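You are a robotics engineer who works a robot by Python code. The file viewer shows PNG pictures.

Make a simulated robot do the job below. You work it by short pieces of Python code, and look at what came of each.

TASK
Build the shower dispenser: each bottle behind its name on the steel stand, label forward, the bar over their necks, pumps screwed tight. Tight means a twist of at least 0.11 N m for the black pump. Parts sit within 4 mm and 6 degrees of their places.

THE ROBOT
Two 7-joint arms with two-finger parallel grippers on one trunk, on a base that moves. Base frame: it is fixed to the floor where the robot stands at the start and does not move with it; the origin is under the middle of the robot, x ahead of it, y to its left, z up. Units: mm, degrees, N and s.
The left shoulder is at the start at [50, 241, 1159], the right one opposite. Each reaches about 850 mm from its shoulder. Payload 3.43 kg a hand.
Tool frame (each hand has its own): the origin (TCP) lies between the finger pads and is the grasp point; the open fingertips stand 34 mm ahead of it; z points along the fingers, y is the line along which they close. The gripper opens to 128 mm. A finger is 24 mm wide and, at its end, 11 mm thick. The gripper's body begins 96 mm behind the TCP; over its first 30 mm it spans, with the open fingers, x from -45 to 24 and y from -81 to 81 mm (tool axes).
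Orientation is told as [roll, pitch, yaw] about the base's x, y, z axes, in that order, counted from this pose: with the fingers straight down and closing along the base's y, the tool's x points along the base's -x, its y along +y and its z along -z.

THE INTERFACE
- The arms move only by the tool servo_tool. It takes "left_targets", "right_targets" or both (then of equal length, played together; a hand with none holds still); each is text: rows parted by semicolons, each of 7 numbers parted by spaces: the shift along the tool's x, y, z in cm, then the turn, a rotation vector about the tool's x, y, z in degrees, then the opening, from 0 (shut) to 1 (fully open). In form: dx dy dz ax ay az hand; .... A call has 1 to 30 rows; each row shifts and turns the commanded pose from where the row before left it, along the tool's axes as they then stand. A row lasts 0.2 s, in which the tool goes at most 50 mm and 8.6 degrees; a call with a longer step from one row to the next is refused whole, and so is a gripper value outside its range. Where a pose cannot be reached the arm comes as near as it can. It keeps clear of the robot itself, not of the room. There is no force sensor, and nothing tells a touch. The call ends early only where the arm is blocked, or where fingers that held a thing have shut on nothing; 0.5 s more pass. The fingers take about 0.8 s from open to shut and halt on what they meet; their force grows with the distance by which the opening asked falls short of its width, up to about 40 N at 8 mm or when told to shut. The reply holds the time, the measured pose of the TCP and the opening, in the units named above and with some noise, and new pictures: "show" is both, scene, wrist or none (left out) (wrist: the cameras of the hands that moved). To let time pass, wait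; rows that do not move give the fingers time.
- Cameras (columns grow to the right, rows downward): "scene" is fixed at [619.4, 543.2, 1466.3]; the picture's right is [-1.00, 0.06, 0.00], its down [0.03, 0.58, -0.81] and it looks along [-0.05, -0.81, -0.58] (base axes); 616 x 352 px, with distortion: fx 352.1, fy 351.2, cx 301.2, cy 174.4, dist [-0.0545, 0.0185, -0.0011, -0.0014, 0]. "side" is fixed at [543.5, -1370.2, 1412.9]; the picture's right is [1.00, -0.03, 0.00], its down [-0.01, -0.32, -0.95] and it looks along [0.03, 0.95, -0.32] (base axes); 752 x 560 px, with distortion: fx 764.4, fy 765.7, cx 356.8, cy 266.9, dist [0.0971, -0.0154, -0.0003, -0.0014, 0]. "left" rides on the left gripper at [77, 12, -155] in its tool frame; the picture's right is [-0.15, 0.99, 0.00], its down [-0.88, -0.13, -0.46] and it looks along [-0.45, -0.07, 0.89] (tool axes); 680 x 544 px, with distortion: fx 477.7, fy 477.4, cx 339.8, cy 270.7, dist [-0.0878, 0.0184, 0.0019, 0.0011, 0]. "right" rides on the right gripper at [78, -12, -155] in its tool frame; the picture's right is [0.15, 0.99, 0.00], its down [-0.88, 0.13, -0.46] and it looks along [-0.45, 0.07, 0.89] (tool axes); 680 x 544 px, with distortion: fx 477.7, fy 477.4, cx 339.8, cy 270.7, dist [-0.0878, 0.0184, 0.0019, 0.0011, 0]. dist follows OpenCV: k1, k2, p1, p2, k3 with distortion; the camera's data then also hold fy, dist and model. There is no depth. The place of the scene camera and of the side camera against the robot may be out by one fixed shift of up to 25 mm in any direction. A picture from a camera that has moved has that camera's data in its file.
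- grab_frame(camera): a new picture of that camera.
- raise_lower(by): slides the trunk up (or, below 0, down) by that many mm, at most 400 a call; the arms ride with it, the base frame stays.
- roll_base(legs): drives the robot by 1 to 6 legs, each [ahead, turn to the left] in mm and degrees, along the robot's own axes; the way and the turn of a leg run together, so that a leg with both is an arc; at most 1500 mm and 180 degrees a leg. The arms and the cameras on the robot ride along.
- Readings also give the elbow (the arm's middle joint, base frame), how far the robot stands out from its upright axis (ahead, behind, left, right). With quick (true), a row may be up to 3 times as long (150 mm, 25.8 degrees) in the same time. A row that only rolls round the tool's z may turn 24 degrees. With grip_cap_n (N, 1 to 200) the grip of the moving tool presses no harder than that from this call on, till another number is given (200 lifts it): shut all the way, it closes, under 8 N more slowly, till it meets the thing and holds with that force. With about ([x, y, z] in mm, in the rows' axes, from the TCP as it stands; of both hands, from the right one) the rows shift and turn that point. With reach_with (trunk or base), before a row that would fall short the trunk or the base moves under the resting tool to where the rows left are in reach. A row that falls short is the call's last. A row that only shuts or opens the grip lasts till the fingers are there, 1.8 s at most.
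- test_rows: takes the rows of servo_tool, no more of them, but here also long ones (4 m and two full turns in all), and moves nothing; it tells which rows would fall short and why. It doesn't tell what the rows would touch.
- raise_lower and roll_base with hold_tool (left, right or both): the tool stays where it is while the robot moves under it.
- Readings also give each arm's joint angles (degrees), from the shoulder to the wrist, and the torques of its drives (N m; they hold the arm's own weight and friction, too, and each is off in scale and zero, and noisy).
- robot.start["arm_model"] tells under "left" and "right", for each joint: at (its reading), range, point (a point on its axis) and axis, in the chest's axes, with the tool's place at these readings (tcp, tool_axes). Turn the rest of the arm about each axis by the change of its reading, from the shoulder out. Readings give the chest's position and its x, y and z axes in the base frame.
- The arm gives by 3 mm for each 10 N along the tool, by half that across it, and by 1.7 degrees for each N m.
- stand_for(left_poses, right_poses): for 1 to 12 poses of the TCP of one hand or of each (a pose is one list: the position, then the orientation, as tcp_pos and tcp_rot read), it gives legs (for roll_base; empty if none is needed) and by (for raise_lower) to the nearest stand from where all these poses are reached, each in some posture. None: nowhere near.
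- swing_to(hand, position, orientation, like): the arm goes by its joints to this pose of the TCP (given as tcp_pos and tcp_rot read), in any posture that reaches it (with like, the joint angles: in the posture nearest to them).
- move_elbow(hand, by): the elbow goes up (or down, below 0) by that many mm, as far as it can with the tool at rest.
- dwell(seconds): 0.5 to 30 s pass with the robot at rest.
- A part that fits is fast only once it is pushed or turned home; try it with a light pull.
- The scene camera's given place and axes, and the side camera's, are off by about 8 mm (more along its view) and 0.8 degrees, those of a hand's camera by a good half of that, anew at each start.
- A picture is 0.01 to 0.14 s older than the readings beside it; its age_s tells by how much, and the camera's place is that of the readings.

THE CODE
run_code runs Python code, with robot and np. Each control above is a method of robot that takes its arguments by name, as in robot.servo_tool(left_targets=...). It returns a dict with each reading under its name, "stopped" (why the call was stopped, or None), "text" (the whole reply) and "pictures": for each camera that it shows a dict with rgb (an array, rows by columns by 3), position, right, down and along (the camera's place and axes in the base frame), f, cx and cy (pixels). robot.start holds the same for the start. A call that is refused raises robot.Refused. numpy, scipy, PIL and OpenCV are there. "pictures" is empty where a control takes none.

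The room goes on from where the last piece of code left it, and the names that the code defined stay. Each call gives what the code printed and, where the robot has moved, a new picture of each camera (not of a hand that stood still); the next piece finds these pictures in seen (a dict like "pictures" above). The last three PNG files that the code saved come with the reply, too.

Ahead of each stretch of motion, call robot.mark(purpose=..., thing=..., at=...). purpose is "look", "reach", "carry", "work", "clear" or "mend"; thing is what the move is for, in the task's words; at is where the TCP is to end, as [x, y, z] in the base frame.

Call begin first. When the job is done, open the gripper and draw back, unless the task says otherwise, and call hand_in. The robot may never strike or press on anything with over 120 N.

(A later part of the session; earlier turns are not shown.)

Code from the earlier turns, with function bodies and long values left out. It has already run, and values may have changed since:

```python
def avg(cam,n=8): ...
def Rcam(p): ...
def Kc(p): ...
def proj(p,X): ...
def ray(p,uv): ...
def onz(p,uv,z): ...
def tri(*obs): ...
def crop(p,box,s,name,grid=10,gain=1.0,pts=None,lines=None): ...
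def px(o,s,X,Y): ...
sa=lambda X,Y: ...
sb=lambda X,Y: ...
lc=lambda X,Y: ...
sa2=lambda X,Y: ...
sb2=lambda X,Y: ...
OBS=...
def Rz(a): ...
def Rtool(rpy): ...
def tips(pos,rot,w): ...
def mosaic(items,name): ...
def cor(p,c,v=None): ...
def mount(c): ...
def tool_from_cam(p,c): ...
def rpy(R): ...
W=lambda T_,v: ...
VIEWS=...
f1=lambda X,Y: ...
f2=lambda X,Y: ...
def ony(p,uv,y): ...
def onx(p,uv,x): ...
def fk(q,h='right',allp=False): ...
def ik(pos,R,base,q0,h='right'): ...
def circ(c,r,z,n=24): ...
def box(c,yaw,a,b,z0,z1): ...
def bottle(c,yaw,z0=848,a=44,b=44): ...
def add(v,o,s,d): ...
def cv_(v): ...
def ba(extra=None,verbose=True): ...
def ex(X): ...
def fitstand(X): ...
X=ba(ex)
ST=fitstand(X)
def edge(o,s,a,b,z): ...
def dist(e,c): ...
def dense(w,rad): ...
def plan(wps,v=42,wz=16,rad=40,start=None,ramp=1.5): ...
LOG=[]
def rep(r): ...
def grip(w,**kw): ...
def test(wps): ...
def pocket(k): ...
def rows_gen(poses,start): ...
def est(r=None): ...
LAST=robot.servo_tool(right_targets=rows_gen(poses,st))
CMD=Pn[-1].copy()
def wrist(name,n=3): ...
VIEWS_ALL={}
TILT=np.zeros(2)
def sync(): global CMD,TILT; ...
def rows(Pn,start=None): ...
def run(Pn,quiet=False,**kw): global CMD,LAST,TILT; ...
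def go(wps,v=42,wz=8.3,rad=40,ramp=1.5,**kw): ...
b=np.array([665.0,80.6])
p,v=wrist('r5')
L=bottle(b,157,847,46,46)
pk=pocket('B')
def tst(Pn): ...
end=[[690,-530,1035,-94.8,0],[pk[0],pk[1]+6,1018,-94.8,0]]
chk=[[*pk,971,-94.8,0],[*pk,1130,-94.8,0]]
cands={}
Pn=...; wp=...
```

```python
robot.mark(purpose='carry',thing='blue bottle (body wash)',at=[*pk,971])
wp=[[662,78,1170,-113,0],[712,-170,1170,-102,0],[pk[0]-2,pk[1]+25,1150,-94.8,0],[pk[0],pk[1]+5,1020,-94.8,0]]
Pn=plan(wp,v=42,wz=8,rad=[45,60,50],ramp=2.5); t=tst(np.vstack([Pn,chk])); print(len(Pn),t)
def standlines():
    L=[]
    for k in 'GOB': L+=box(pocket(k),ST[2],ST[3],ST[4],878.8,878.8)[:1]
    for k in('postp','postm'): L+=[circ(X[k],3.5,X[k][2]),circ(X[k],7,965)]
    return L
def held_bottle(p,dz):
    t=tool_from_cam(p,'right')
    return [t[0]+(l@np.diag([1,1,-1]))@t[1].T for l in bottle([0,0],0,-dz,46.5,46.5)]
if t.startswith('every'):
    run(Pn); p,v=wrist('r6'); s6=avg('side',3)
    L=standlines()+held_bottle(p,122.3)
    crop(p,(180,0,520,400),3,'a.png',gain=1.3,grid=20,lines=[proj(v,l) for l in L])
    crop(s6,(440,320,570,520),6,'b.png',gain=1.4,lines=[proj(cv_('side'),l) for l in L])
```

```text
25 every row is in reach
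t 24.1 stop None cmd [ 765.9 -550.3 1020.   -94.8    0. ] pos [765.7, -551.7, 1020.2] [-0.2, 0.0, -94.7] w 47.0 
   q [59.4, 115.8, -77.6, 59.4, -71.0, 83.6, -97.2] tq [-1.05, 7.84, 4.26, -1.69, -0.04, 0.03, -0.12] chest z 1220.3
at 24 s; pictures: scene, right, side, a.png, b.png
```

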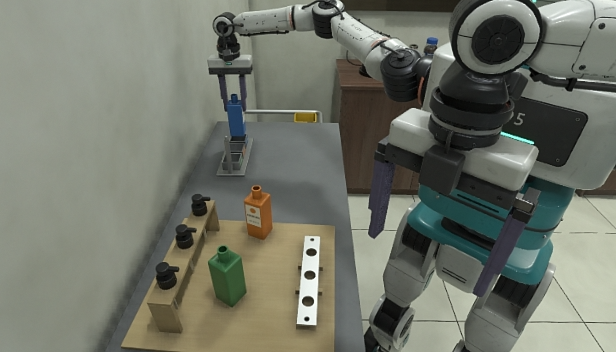

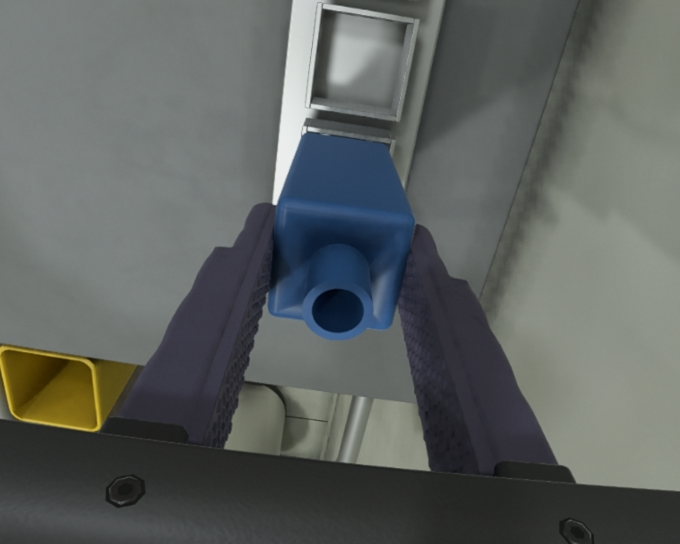

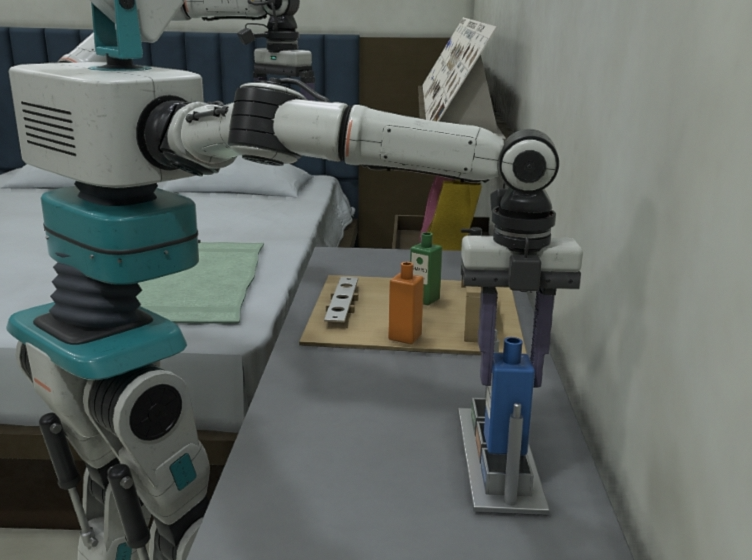

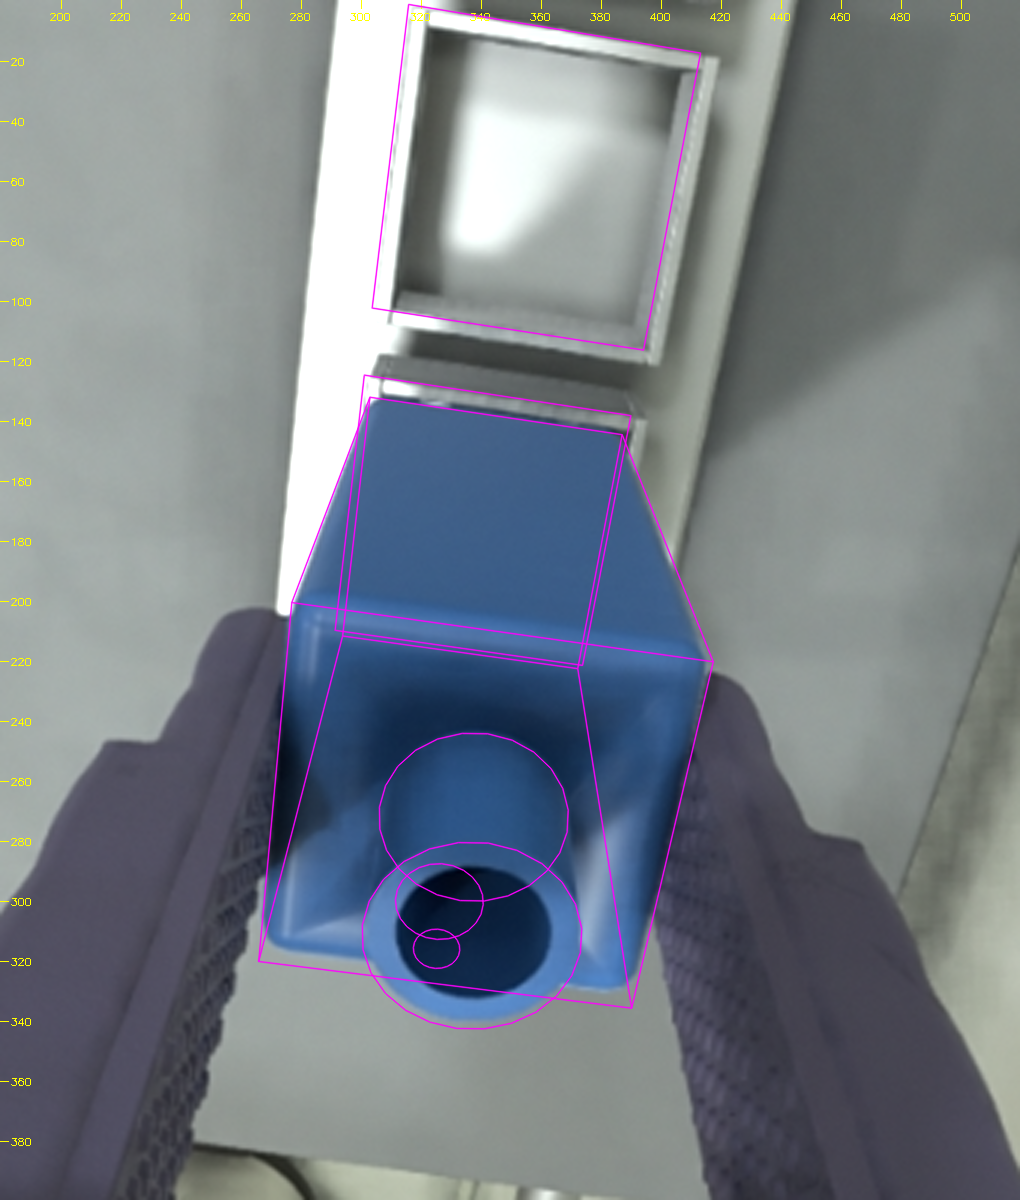

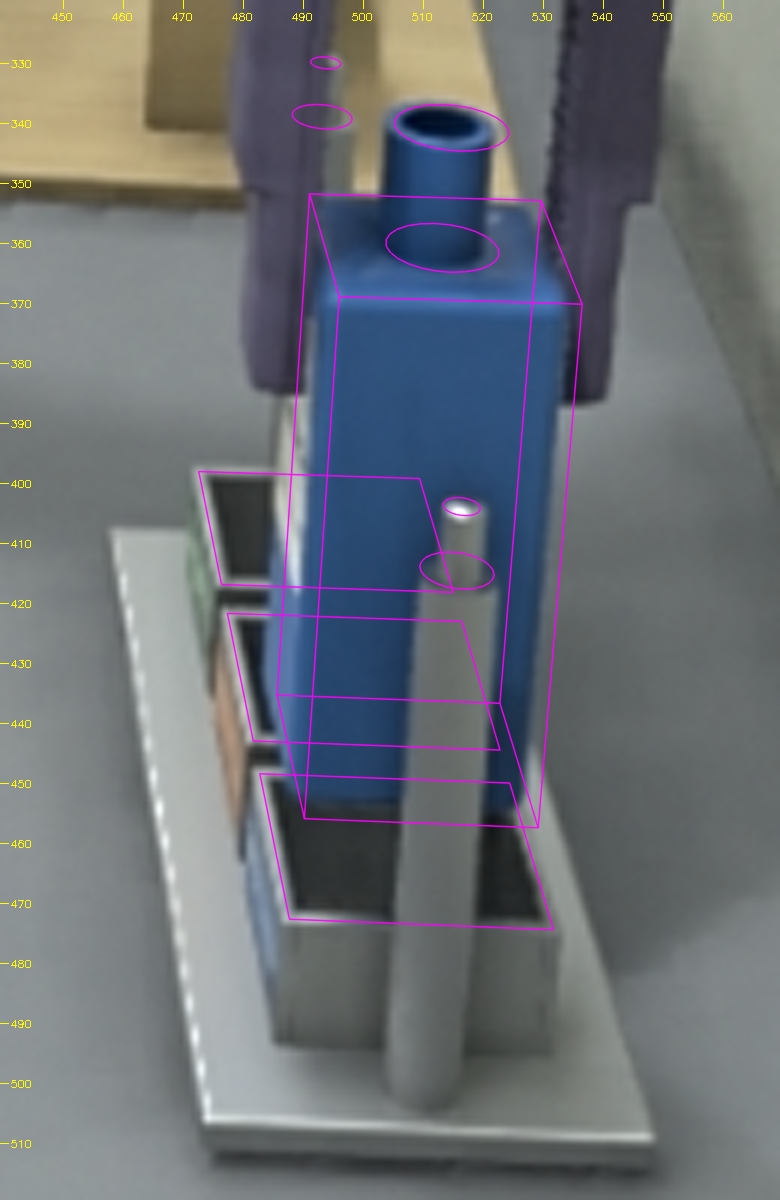

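```python
VIEWS['r6']=('right',p)
d6=dict(Ofp=(420,17),Obp=(709,66),Obm=(652,358),Ofm=(384,315),Bfp=(376,386),Bbp=(640,426))
t=tool_from_cam(p,'right'); print('tool',t[0],rpy(t[1]))
for z in(878.8,881):
    Q={k:onz(v,px((180,0),3,*a),z) for k,a in d6.items()}
    c=np.mean([Q[k] for k in Q if k[0]=='O'],0); print(z,c,np.linalg.norm(Q['Ofp']-Q['Obp']),np.linalg.norm(Q['Ofp']-Q['Ofm']),np.linalg.norm(Q['Obp']-Q['Obm']),(Q['Bfp']+Q['Bbp']-Q['Ofp']-Q['Obp'])/2, np.degrees(np.arctan2(*(Q['Obp']-Q['Ofp'])[[1,0]])))
print('neck',onz(v,px((180,0),3,473,932),t[0][2]+20.3))
add('r6',(180,0),3,d6)
OBS['held1']={'r6':px((180,0),3,473,932),'side':px((440,320),6,440,123)}
OBS['nG']['r5']=px((100,80),2.5,1230,499); VIEWS['r5']=('right',VIEWS_ALL['r5'])
add('r5',(100,80),2.5,dict(h4=(138,41),h3=(187,233)))
VIEWS['r4']=('right',VIEWS_ALL['r4']); add('r4',(100,80),2.5,dict(nG=(1076,340),h3=(272,181),h0=(394,719),bmm=(296,857),rmm=(1247,938)))
X=ba(ex,verbose=['nO','nG','h0','h2','h4','p0','p1','p2','postp','postm','Ofp','smp','bmm','held1','rmm']); ST=fitstand(X); print(pocket('B'))
```

```text
tool [ 766.00921322 -552.1306848  1020.26862521] [-1.02332193e-01 -6.56610685e-02 -9.46349262e+01]
878.8 [ 773.41291753 -491.5371687   878.8       ] 52.10415809077807 52.18580903289801 52.342522713758406 [ -5.21030355 -65.44319057   0.        ] -4.88988892103419
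881 [ 773.32770242 -491.41522058  881.        ] 51.698742291958325 51.77975791852691 51.93525223025353 [ -5.16976285 -64.93398547   0.        ] -4.889888921034223
neck [ 766.14341215 -550.95899276 1040.56862521]
scene [ -8.49 -18.09  -2.78   0.16   0.72   0.31] [2.04 1.88 1.64 0.13 0.14 0.13]
side [  5.68  -1.88 -11.12  -0.51   0.18  -0.2 ] [2.03 2.11 2.16 0.09 0.09 0.09]
left [-0.29  2.37 -3.08  0.41  0.14 -0.23] [0.6  0.59 0.51 0.15 0.14 0.09]
right [ 1.48 -4.33 13.17  0.06 -0.16 -0.15] [0.44 0.43 0.43 0.11 0.11 0.09]
left [-0.12  0.31 -0.25 -0.04 -0.02 -0.02]
right [ 0.2  -0.03 -0.18 -0.02  0.01 -0.04]
r1 [-0.05  0.37 -0.12 -0.08 -0.    0.01]
l1 [-0.11 -0.49 -0.42  0.08 -0.   -0.02]
r2 [-0.22 -0.44 -0.17  0.07 -0.03  0.03]
l2 [ 0.35  0.24 -0.07 -0.02  0.04  0.  ]
r6 [-0.16 -0.53 -0.33  0.06 -0.03 -0.02]
r5 [ 0.73  0.26 -0.38 -0.01  0.03  0.02]
r4 [ 0.05  0.49  0.38 -0.04  0.05 -0.02]
nO [ 683.6 -114.   988.6] [0.6 0.7 0.7]
nG [740.6  71.  988.6] [0.6 0.6 0.7]
h0 [557.7 -60.3 865.8] [0.5 0.5 0.7]
h2 [572.8  44.4 865.8] [0.6 0.6 0.7]
h4 [588.1 149.  865.8] [0.6 0.6 0.7]
bmm [ 493.5 -125.6  845.7] [0.6 0.6 0.8]
p0 [815.1 -90.5 987.3] [0.9 1.6 0.8]
p1 [830.    7.4 987.3] [0.9 0.9 0.8]
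p2 [844.4 105.9 987.3] [0.9 1.  0.8]
rmm [ 788.2 -132.7  941.6] [0.7 1.2 0.9]
postp [ 782.3 -381.9  977.9] [1.  2.  1.1]
postm [ 764.7 -593.7  977.8] [1.1 2.  1.1]
smp [ 739.2 -370.4  846.8] [0.8 0.8 1. ]
Ofp [ 749.  -462.2  877.4] [0.8 0.8 0.9]
held1 [ 766.  -551.1 1039.2] [0.8 1.1 0.9]
cost 27.35911244972189 [('scene', 'known', array([-0.1, -1.4]))]
stand [ 773.02 -490.82   -4.76   52.42   52.91   65.92] 0.26
[ 767.55934122 -556.5133012 ]
at 24 s; pictures: none, as the robot has not moved
```

```python
tgt=np.array([767.7,-556.1])
go([[*tgt,1008,-94.8,0],[*tgt,993,-94.8,0]],v=9,rad=3,ramp=1)
st=est(); print(st[0],rpy(st[1]))
if st[0][2]<995:
    go([[*tgt,970.3,-94.8,0]],v=10,ramp=1)
p,v=wrist('r7'); s7=avg('side',3)
crop(s7,(440,320,570,520),6,'b.png',gain=1.4)
```

```text
t 25.8 stop None cmd [ 767.7 -556.1  993.   -94.8    0. ] pos [767.0, -556.0, 995.4] [0.2, 0.0, -94.8] w 47.0 
   q [60.9, 114.7, -82.8, 58.5, -69.5, 79.9, -98.3] tq [-0.86, 8.13, 3.66, -1.83, -0.11, 0.43, -0.14] chest z 1220.3
[ 767.70196483 -556.48872152  995.40434576] [ 1.59844281e-01 -3.11559256e-02 -9.47559962e+01]
at 26 s; pictures: scene, right, side, b.png
```

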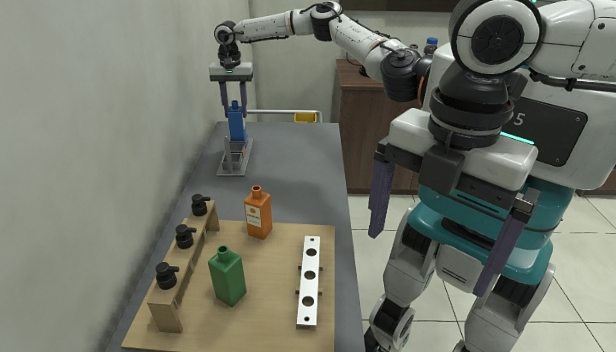

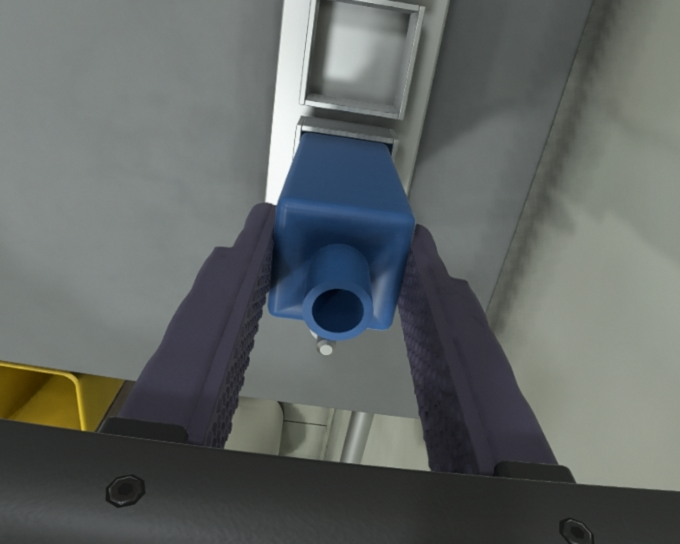

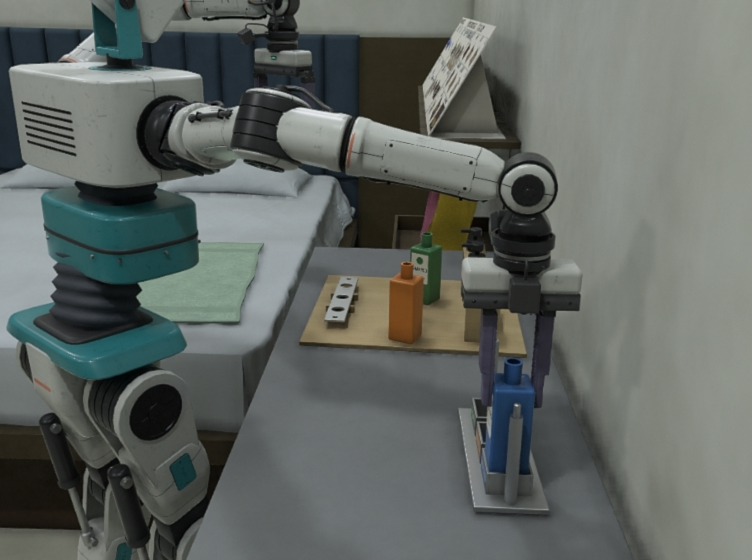

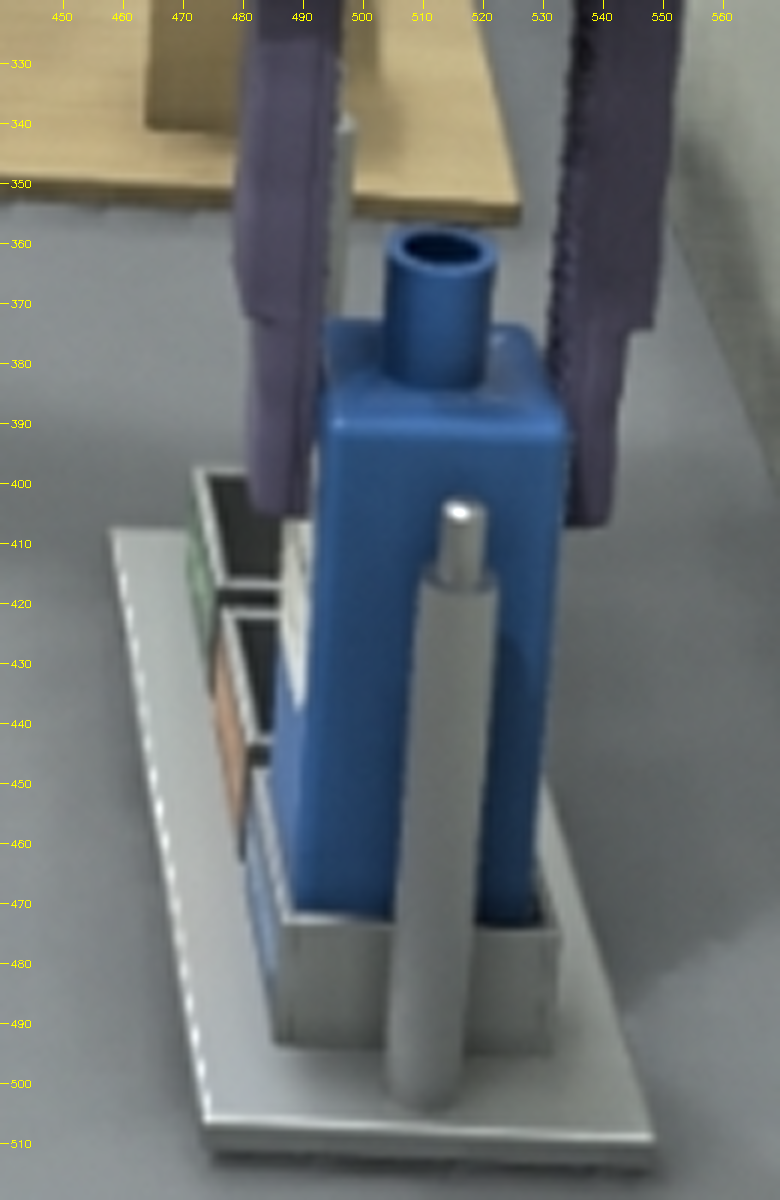

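```python
go([[*tgt,984,-94.8,0]],v=6,ramp=1)
st=est(); print(st[0],rpy(st[1]))
if st[0][2]<987.5:
    go([[*tgt,969,-94.8,0]],v=8,ramp=1)
st=est(); print(st[0],rpy(st[1]))
p,v=wrist('r8'); s8=avg('side',3)
crop(s8,(440,320,570,520),6,'b.png',gain=1.4)
crop(p,(180,0,520,420),3,'a.png',gain=1.3,grid=20,lines=[proj(v,l) for l in standlines()])
```

```text
t 26.6 stop None cmd [ 767.7 -556.1  984.   -94.8    0. ] pos [766.9, -557.7, 987.0] [0.3, 0.0, -94.8] w 47.0 
   q [61.4, 114.6, -84.4, 58.8, -69.1, 78.6, -98.3] tq [-1.2, 7.55, 3.38, -1.57, -0.12, 0.74, -0.13] chest z 1220.3
[ 766.21284644 -557.11480727  987.57213978] [ 2.67748392e-01 -7.21659172e-02 -9.47824476e+01]
[ 766.21284644 -557.11480727  987.57213978] [ 2.67748392e-01 -7.21659172e-02 -9.47824476e+01]
at 27 s; pictures: scene, right, side, b.png, a.png
```

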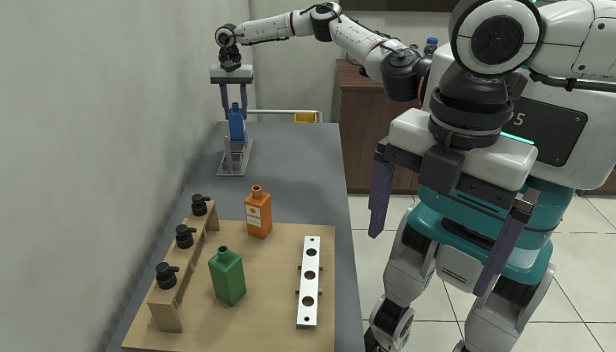

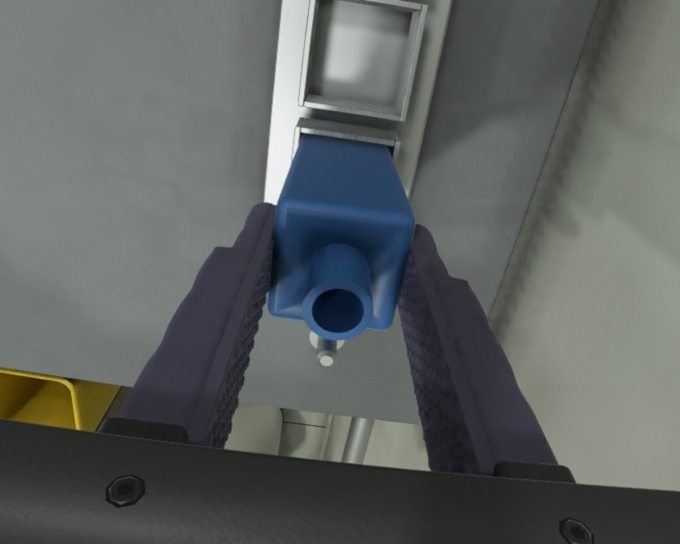

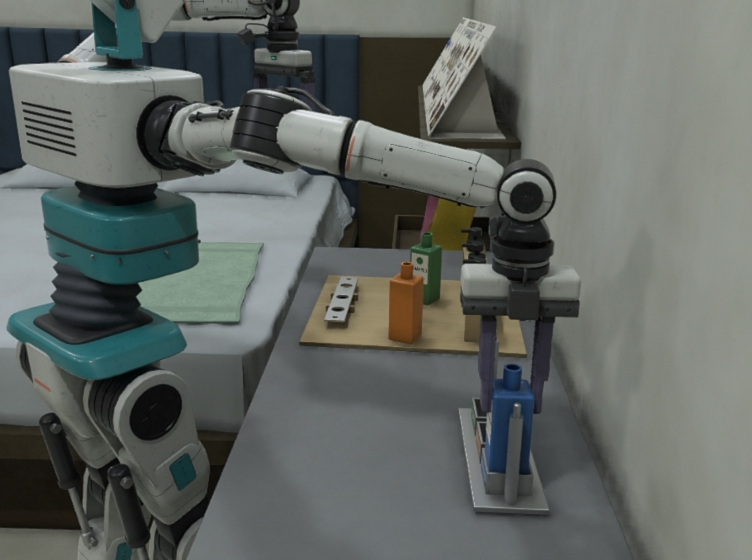

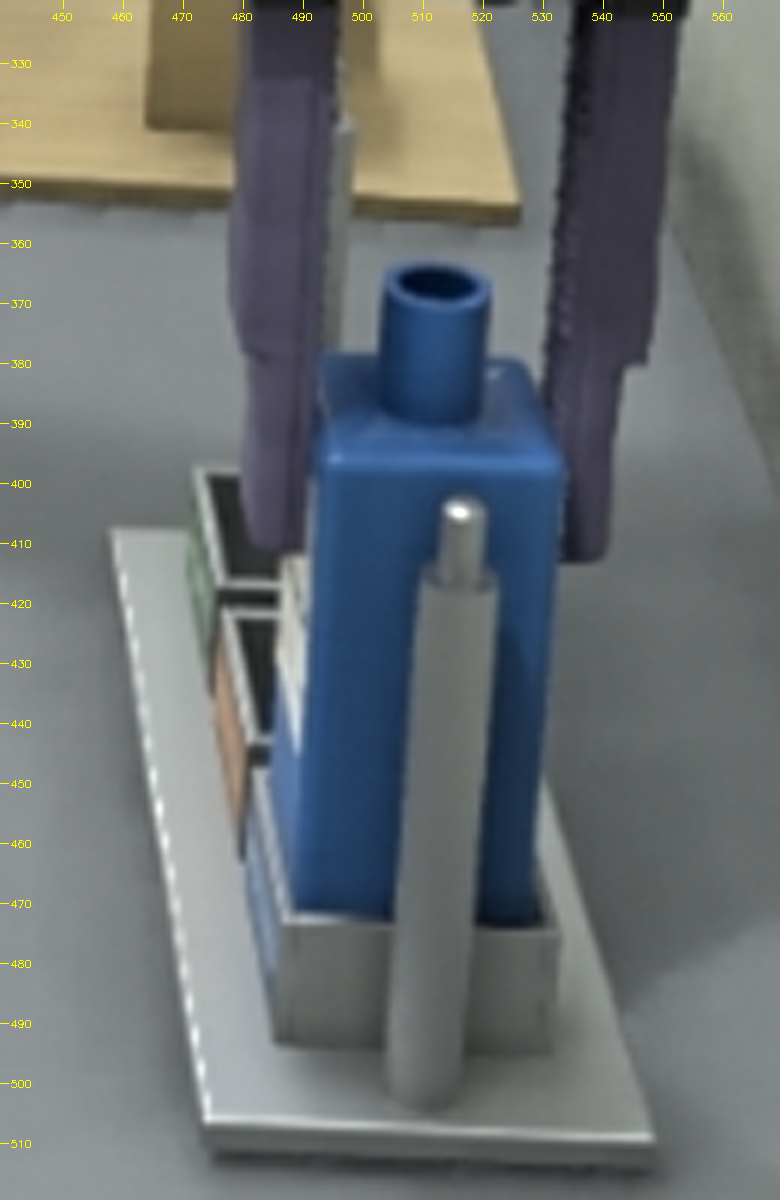

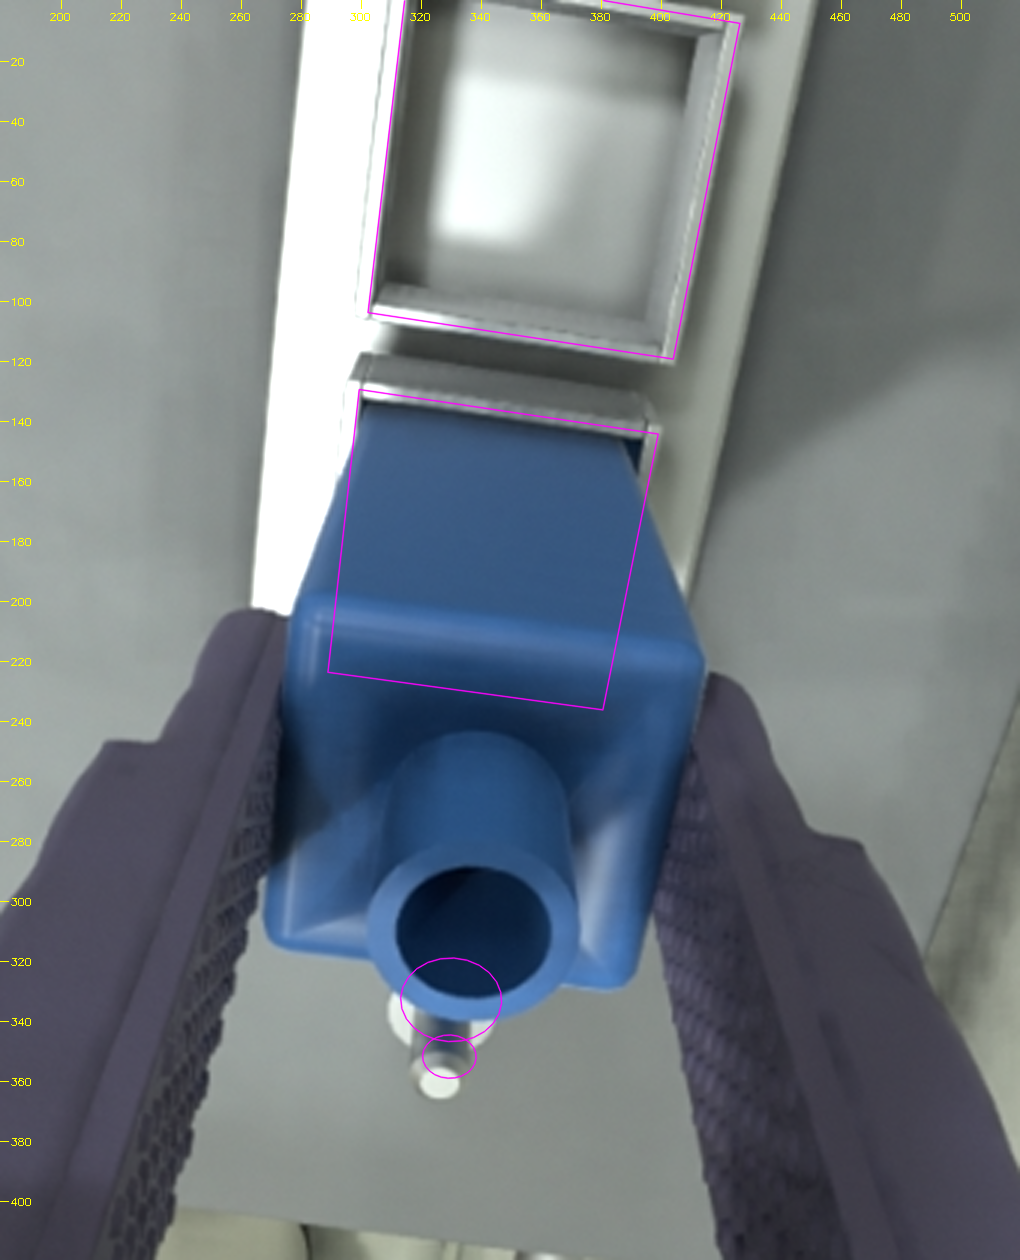

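```python
tgt=np.array([768.5,-556.1])
go([[*tgt,967.5,-94.8,0]],v=10,ramp=1)
st=est(); print(st[0],rpy(st[1]))
s8=avg('side',3)
L=bottle(pocket('B'),-4.8,847.7,46.5,46.5)
crop(s8,(440,320,570,520),6,'b.png',gain=1.4,lines=[proj(cv_('side'),l) for l in L])
o=X['nO'][:2]
wp=[[*tgt,1060,-94.8,66],[700,-330,1130,-150,72],[*o,1090,-200,72],[*o,1035,-207.7,72]]
Pn=plan(wp,wz=8.4,rad=[30,60,40]); print(len(Pn)); 
pk=pocket('O')
print(tst(np.vstack([Pn,[[*o,965,-207.7,72],[*o,1030,-207.7,72],[680,-480,1030,-94.8,72],[*pk,1015,-94.8,72],[*pk,965,-94.8,72]]])))
```

```text
t 27.5 stop None cmd [ 768.5 -556.1  967.5  -94.8    0. ] pos [766.8, -558.5, 971.2] [0.1, 0.0, -94.8] w 47.0 
   q [64.5, 113.2, -88.4, 57.7, -69.5, 77.2, -98.7] tq [-1.49, 6.17, 3.32, -1.64, -0.21, -0.09, -0.09] chest z 1220.0
[ 766.75980956 -557.77205461  971.413893  ] [ 2.24831089e-02  2.26116477e-02 -9.47327442e+01]
18
every row is in reach
at 28 s; pictures: scene, right, side, b.png
```

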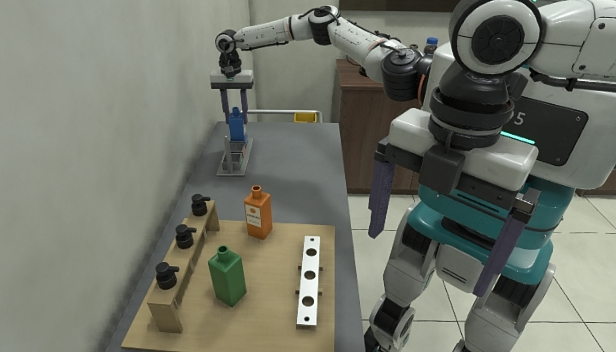

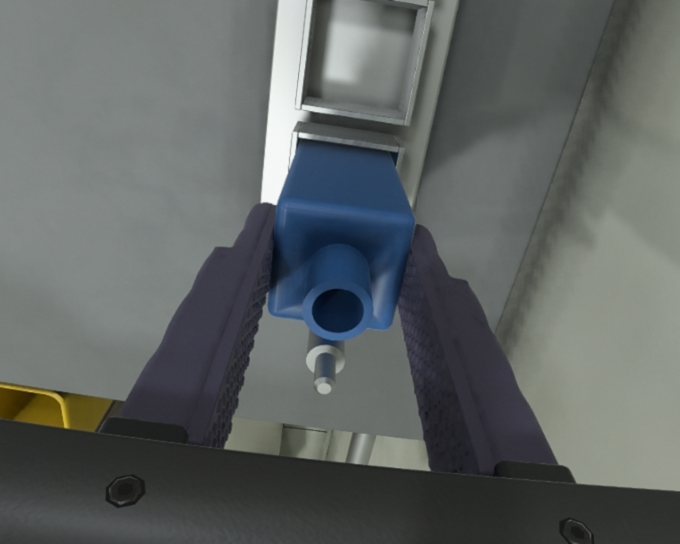

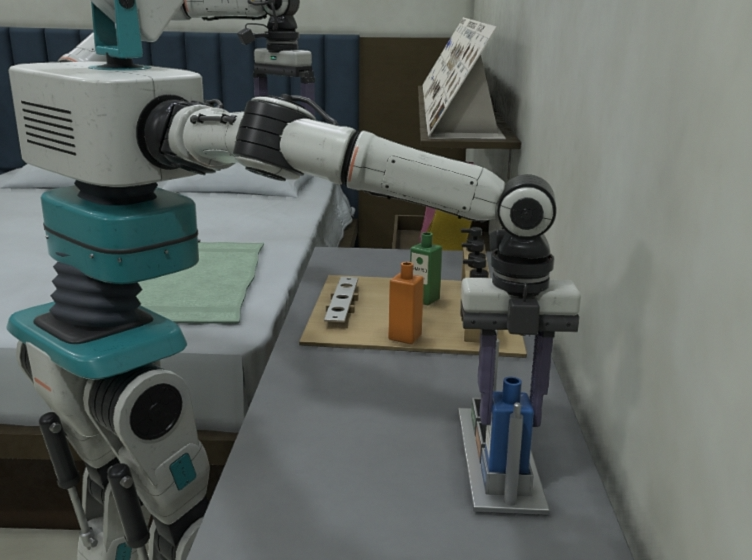

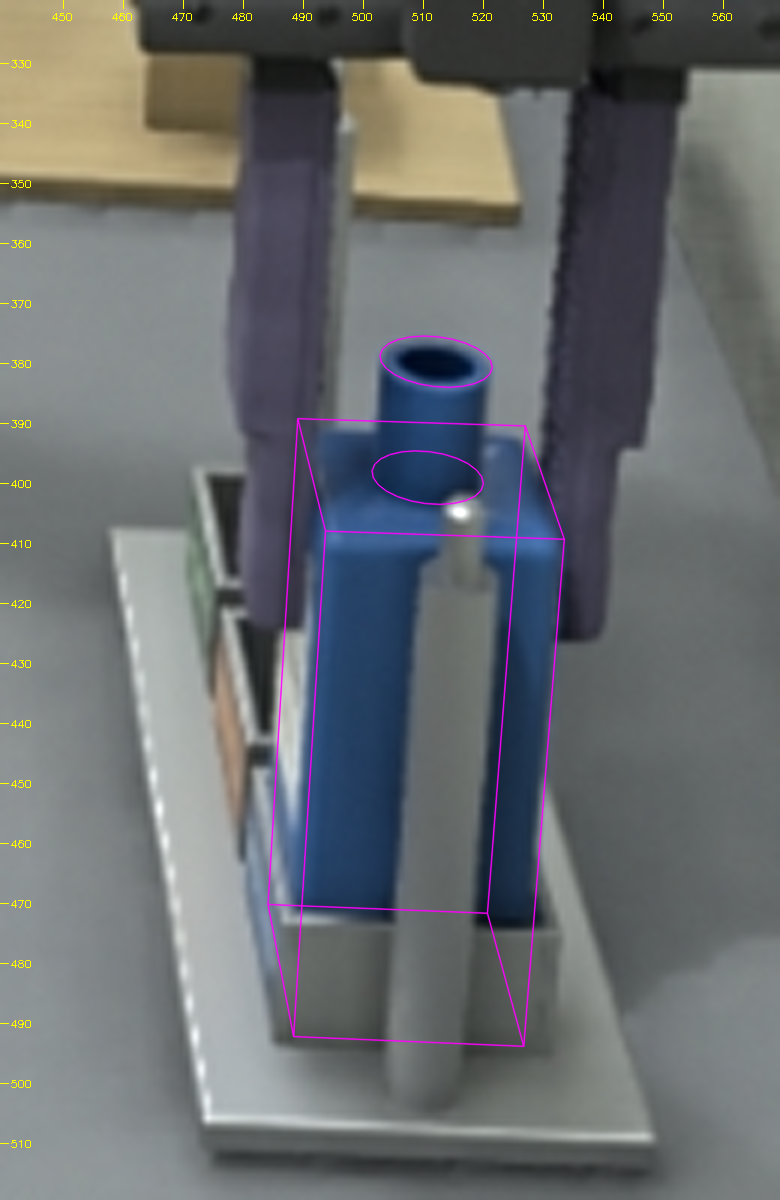

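```python
p9,v9=wrist('r9')
crop(p9,(180,0,520,420),3,'b.png',gain=1.3,grid=20)
robot.mark(purpose='clear',thing='blue bottle (body wash)',at=[*tgt,1060])
grip(66)
robot.mark(purpose='reach',thing='orange bottle (conditioner)',at=[*o,968])
Pn=plan(wp,wz=8.4,rad=[30,60,40],ramp=2); t=tst(Pn); print(t)
assert t.startswith('every')
run(Pn)
p,v=wrist('r10'); st=est(); print(st[0],rpy(st[1]))
L=bottle(o,62.3,846.5,46.5,46.5)
crop(p,(100,40,680,470),2.5,'a.png',gain=1.3,grid=50,lines=[proj(v,l) for l in L])
```

```text
t 28.3 stop None cmd [ 768.5 -556.1  967.5  -94.8   66. ] pos [766.4, -558.4, 970.8] [0.1, 0.0, -94.8] w 66.1 
   q [64.5, 113.3, -88.5, 57.9, -69.5, 77.1, -98.6] tq [-1.34, 7.16, 3.89, -1.66, -0.03, 0.03, -0.11] chest z 1219.9
every row is in reach
t 32.5 stop None cmd [ 683.6 -114.  1035.  -207.7   72. ] pos [682.2, -114.3, 1037.6] [0.2, 0.0, 152.4] w 72.2 
   q [-4.3, 122.2, -5.8, 118.2, -64.7, 67.2, 94.3] tq [4.72, 8.36, 4.11, -2.15, -0.1, -0.13, -0.15] chest z 1220.0
[ 682.08568269 -114.26685776 1037.93968646] [ 1.80157912e-01 -1.72189487e-02  1.52440951e+02]
at 32 s; pictures: scene, right, side, b.png, a.png
```

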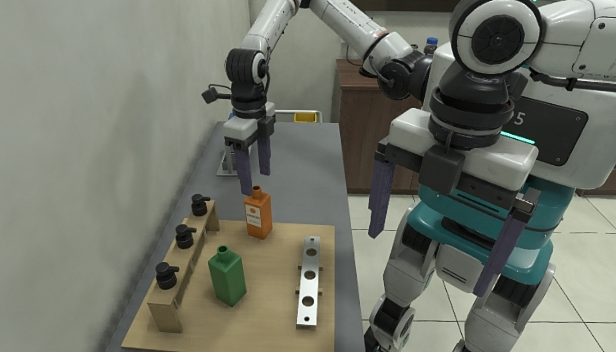

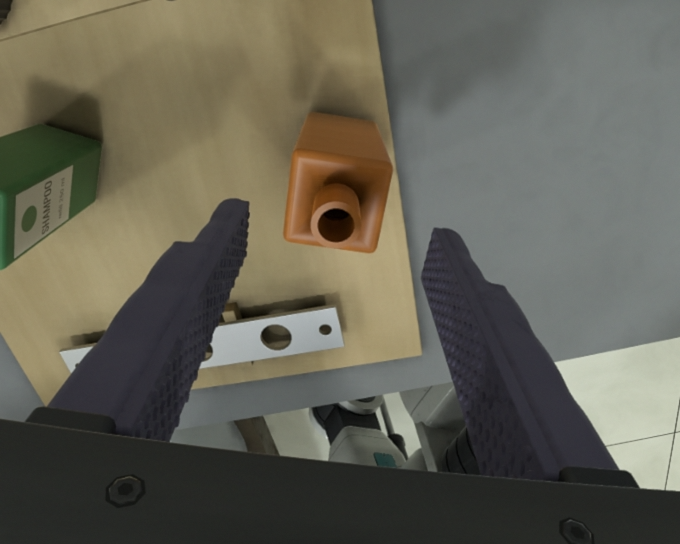

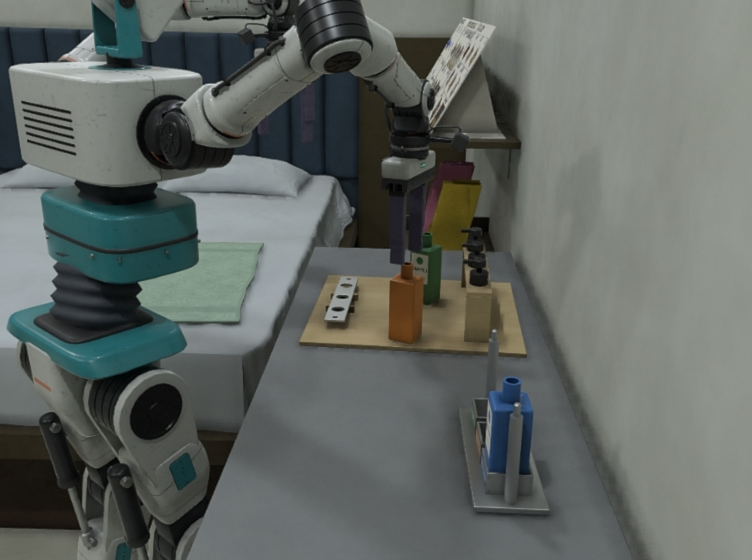

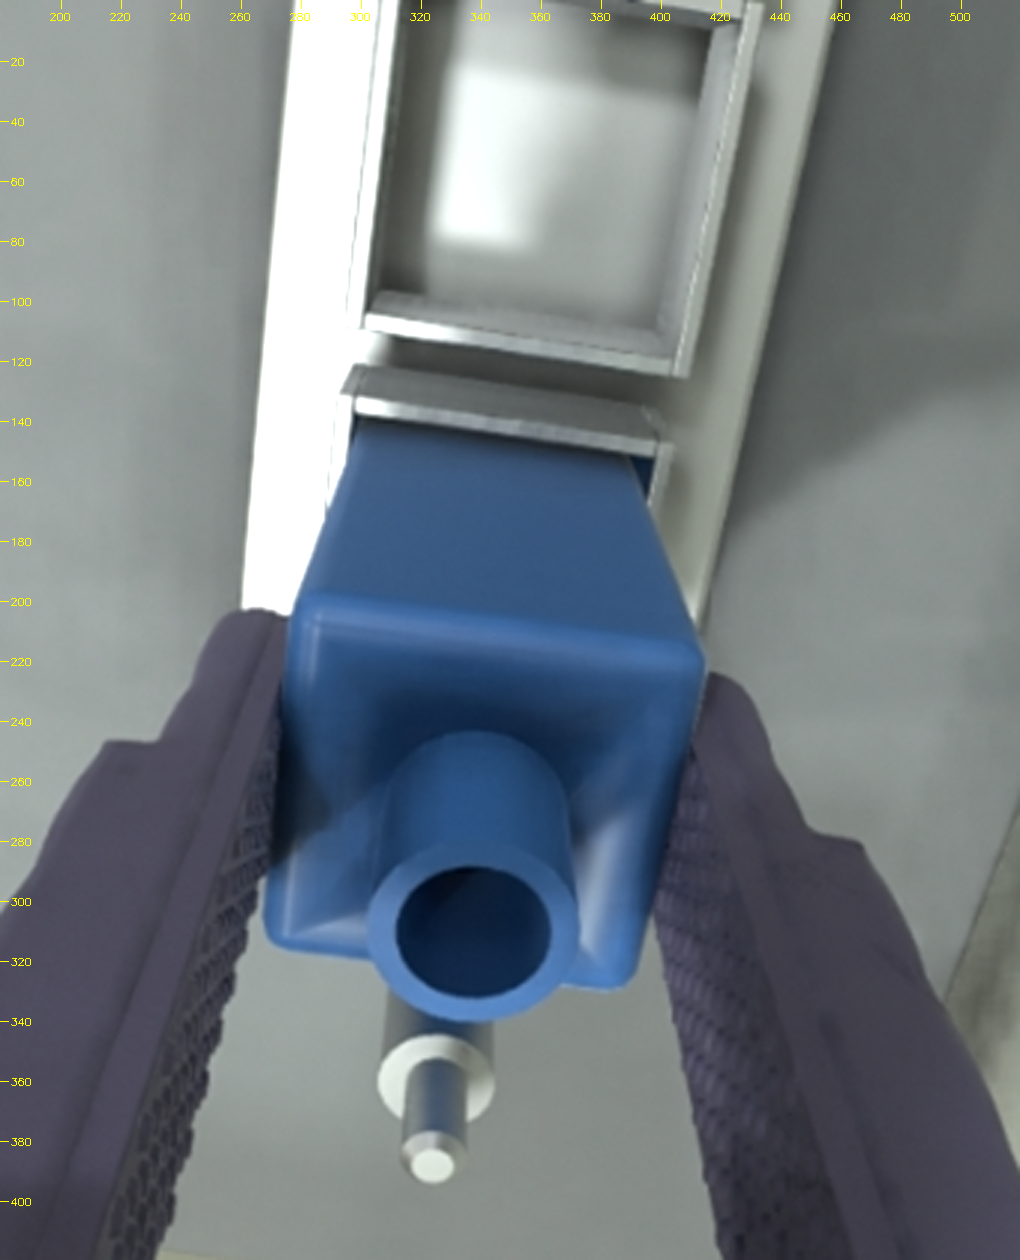

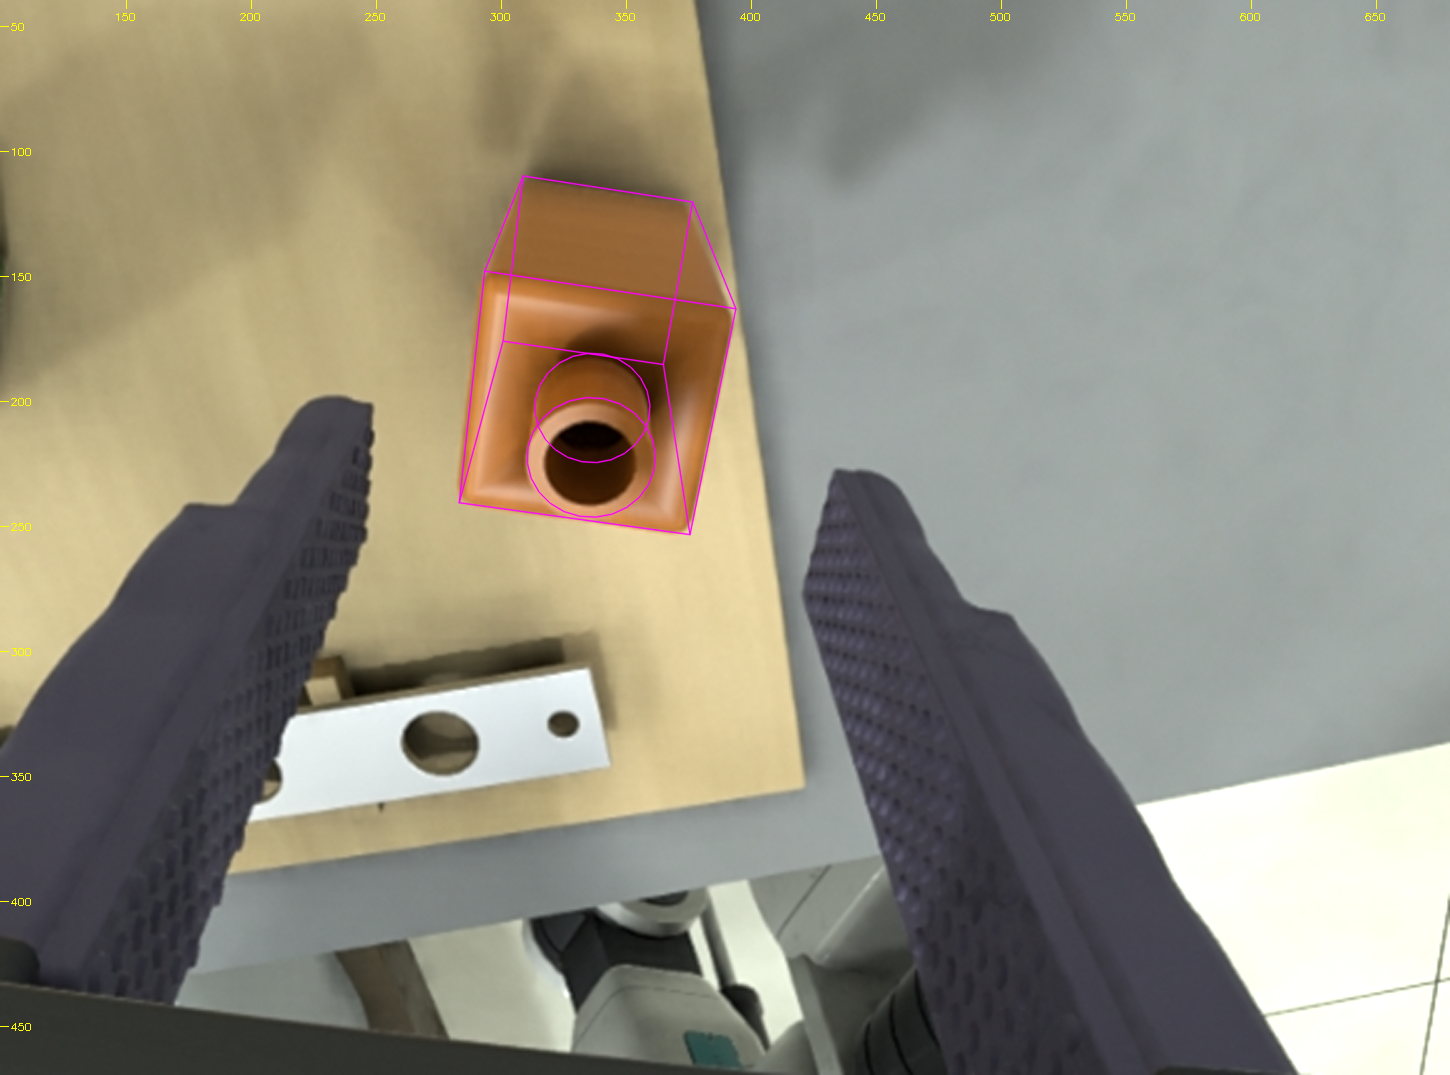

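```python
def syncp(g=1.0):
    st=est(); CMD[:3]+=g*(st[0]-CMD[:3]); return st
syncp(); o=np.array([682.9,-113.8])
go([[*o,969.5,-207.7,64]],v=20)
grip(0); gz=est(); print('grasp',gz[0],rpy(gz[1]))
p11,v11=wrist('r11',2)
assert 44<LAST['right_gripper_width']<50
pk=np.array([773.4,-491.5])
robot.mark(purpose='carry',thing='orange bottle (conditioner)',at=[*pk,971])
wp=[[*o,1035,-205,0],[680,-460,1035,-97,0],[pk[0],pk[1]+4,1016,-94.8,0]]
Pn=plan(wp,v=36,wz=8.4,rad=[30,45],ramp=2.5); t=tst(np.vstack([Pn,[[*pk,970,-94.8,0],[*pk,1130,-94.8,0]]])); print(len(Pn),t)
print('post gap',np.linalg.norm(dense([CMD]+wp,[30,45])[:,:2]-X['postp'][:2],axis=1).min())
assert t.startswith('every')
run(Pn); p,v=wrist('r12'); s=avg('side',3); st=est(); print(st[0],rpy(st[1]))
L=standlines()+held_bottle(p,123)
crop(p,(180,0,520,400),3,'a.png',gain=1.3,grid=20,lines=[proj(v,l) for l in L])
crop(s,(440,300,570,520),5,'b.png',gain=1.4,lines=[proj(cv_('side'),l) for l in L])
```

```text
t 33.9 stop None cmd [ 682.9 -113.8  969.5 -207.7   64. ] pos [681.3, -114.2, 967.8] [0.3, -0.1, 152.4] w 65.0 
   q [-15.6, 119.4, -5.6, 118.8, -73.0, 57.9, 98.3] tq [5.26, 7.81, 3.6, -1.33, -0.11, -0.09, -0.08] chest z 1220.0
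t 35.1 stop None cmd [ 682.9 -113.8  969.5 -207.7    0. ] pos [681.1, -114.2, 967.6] [0.3, -0.1, 152.4] w 47.0 
   q [-15.7, 119.4, -5.6, 118.8, -73.0, 57.9, 98.3] tq [5.28, 8.68, 3.87, -1.49, -0.02, -0.04, -0.14] chest z 1220.0
grasp [ 681.48418456 -114.4102019   968.13118718] [ 3.23478075e-01 -8.31821749e-02  1.52432647e+02]
19 every row is in reach
post gap 106.00743308779728
t 39.4 stop None cmd [ 773.4 -487.5 1016.   -94.8    0. ] pos [774.5, -488.3, 1015.8] [-0.1, -0.2, -94.9] w 47.0 
   q [51.3, 117.5, -73.0, 72.5, -68.3, 78.5, -85.4] tq [-0.02, 9.9, 4.45, -1.7, -0.05, -0.11, -0.11] chest z 1220.0
[ 774.02064178 -487.68586185 1015.5449848 ] [-3.70364811e-02 -2.04877283e-01 -9.49066766e+01]
at 39 s; pictures: scene, right, side, a.png, b.png
```

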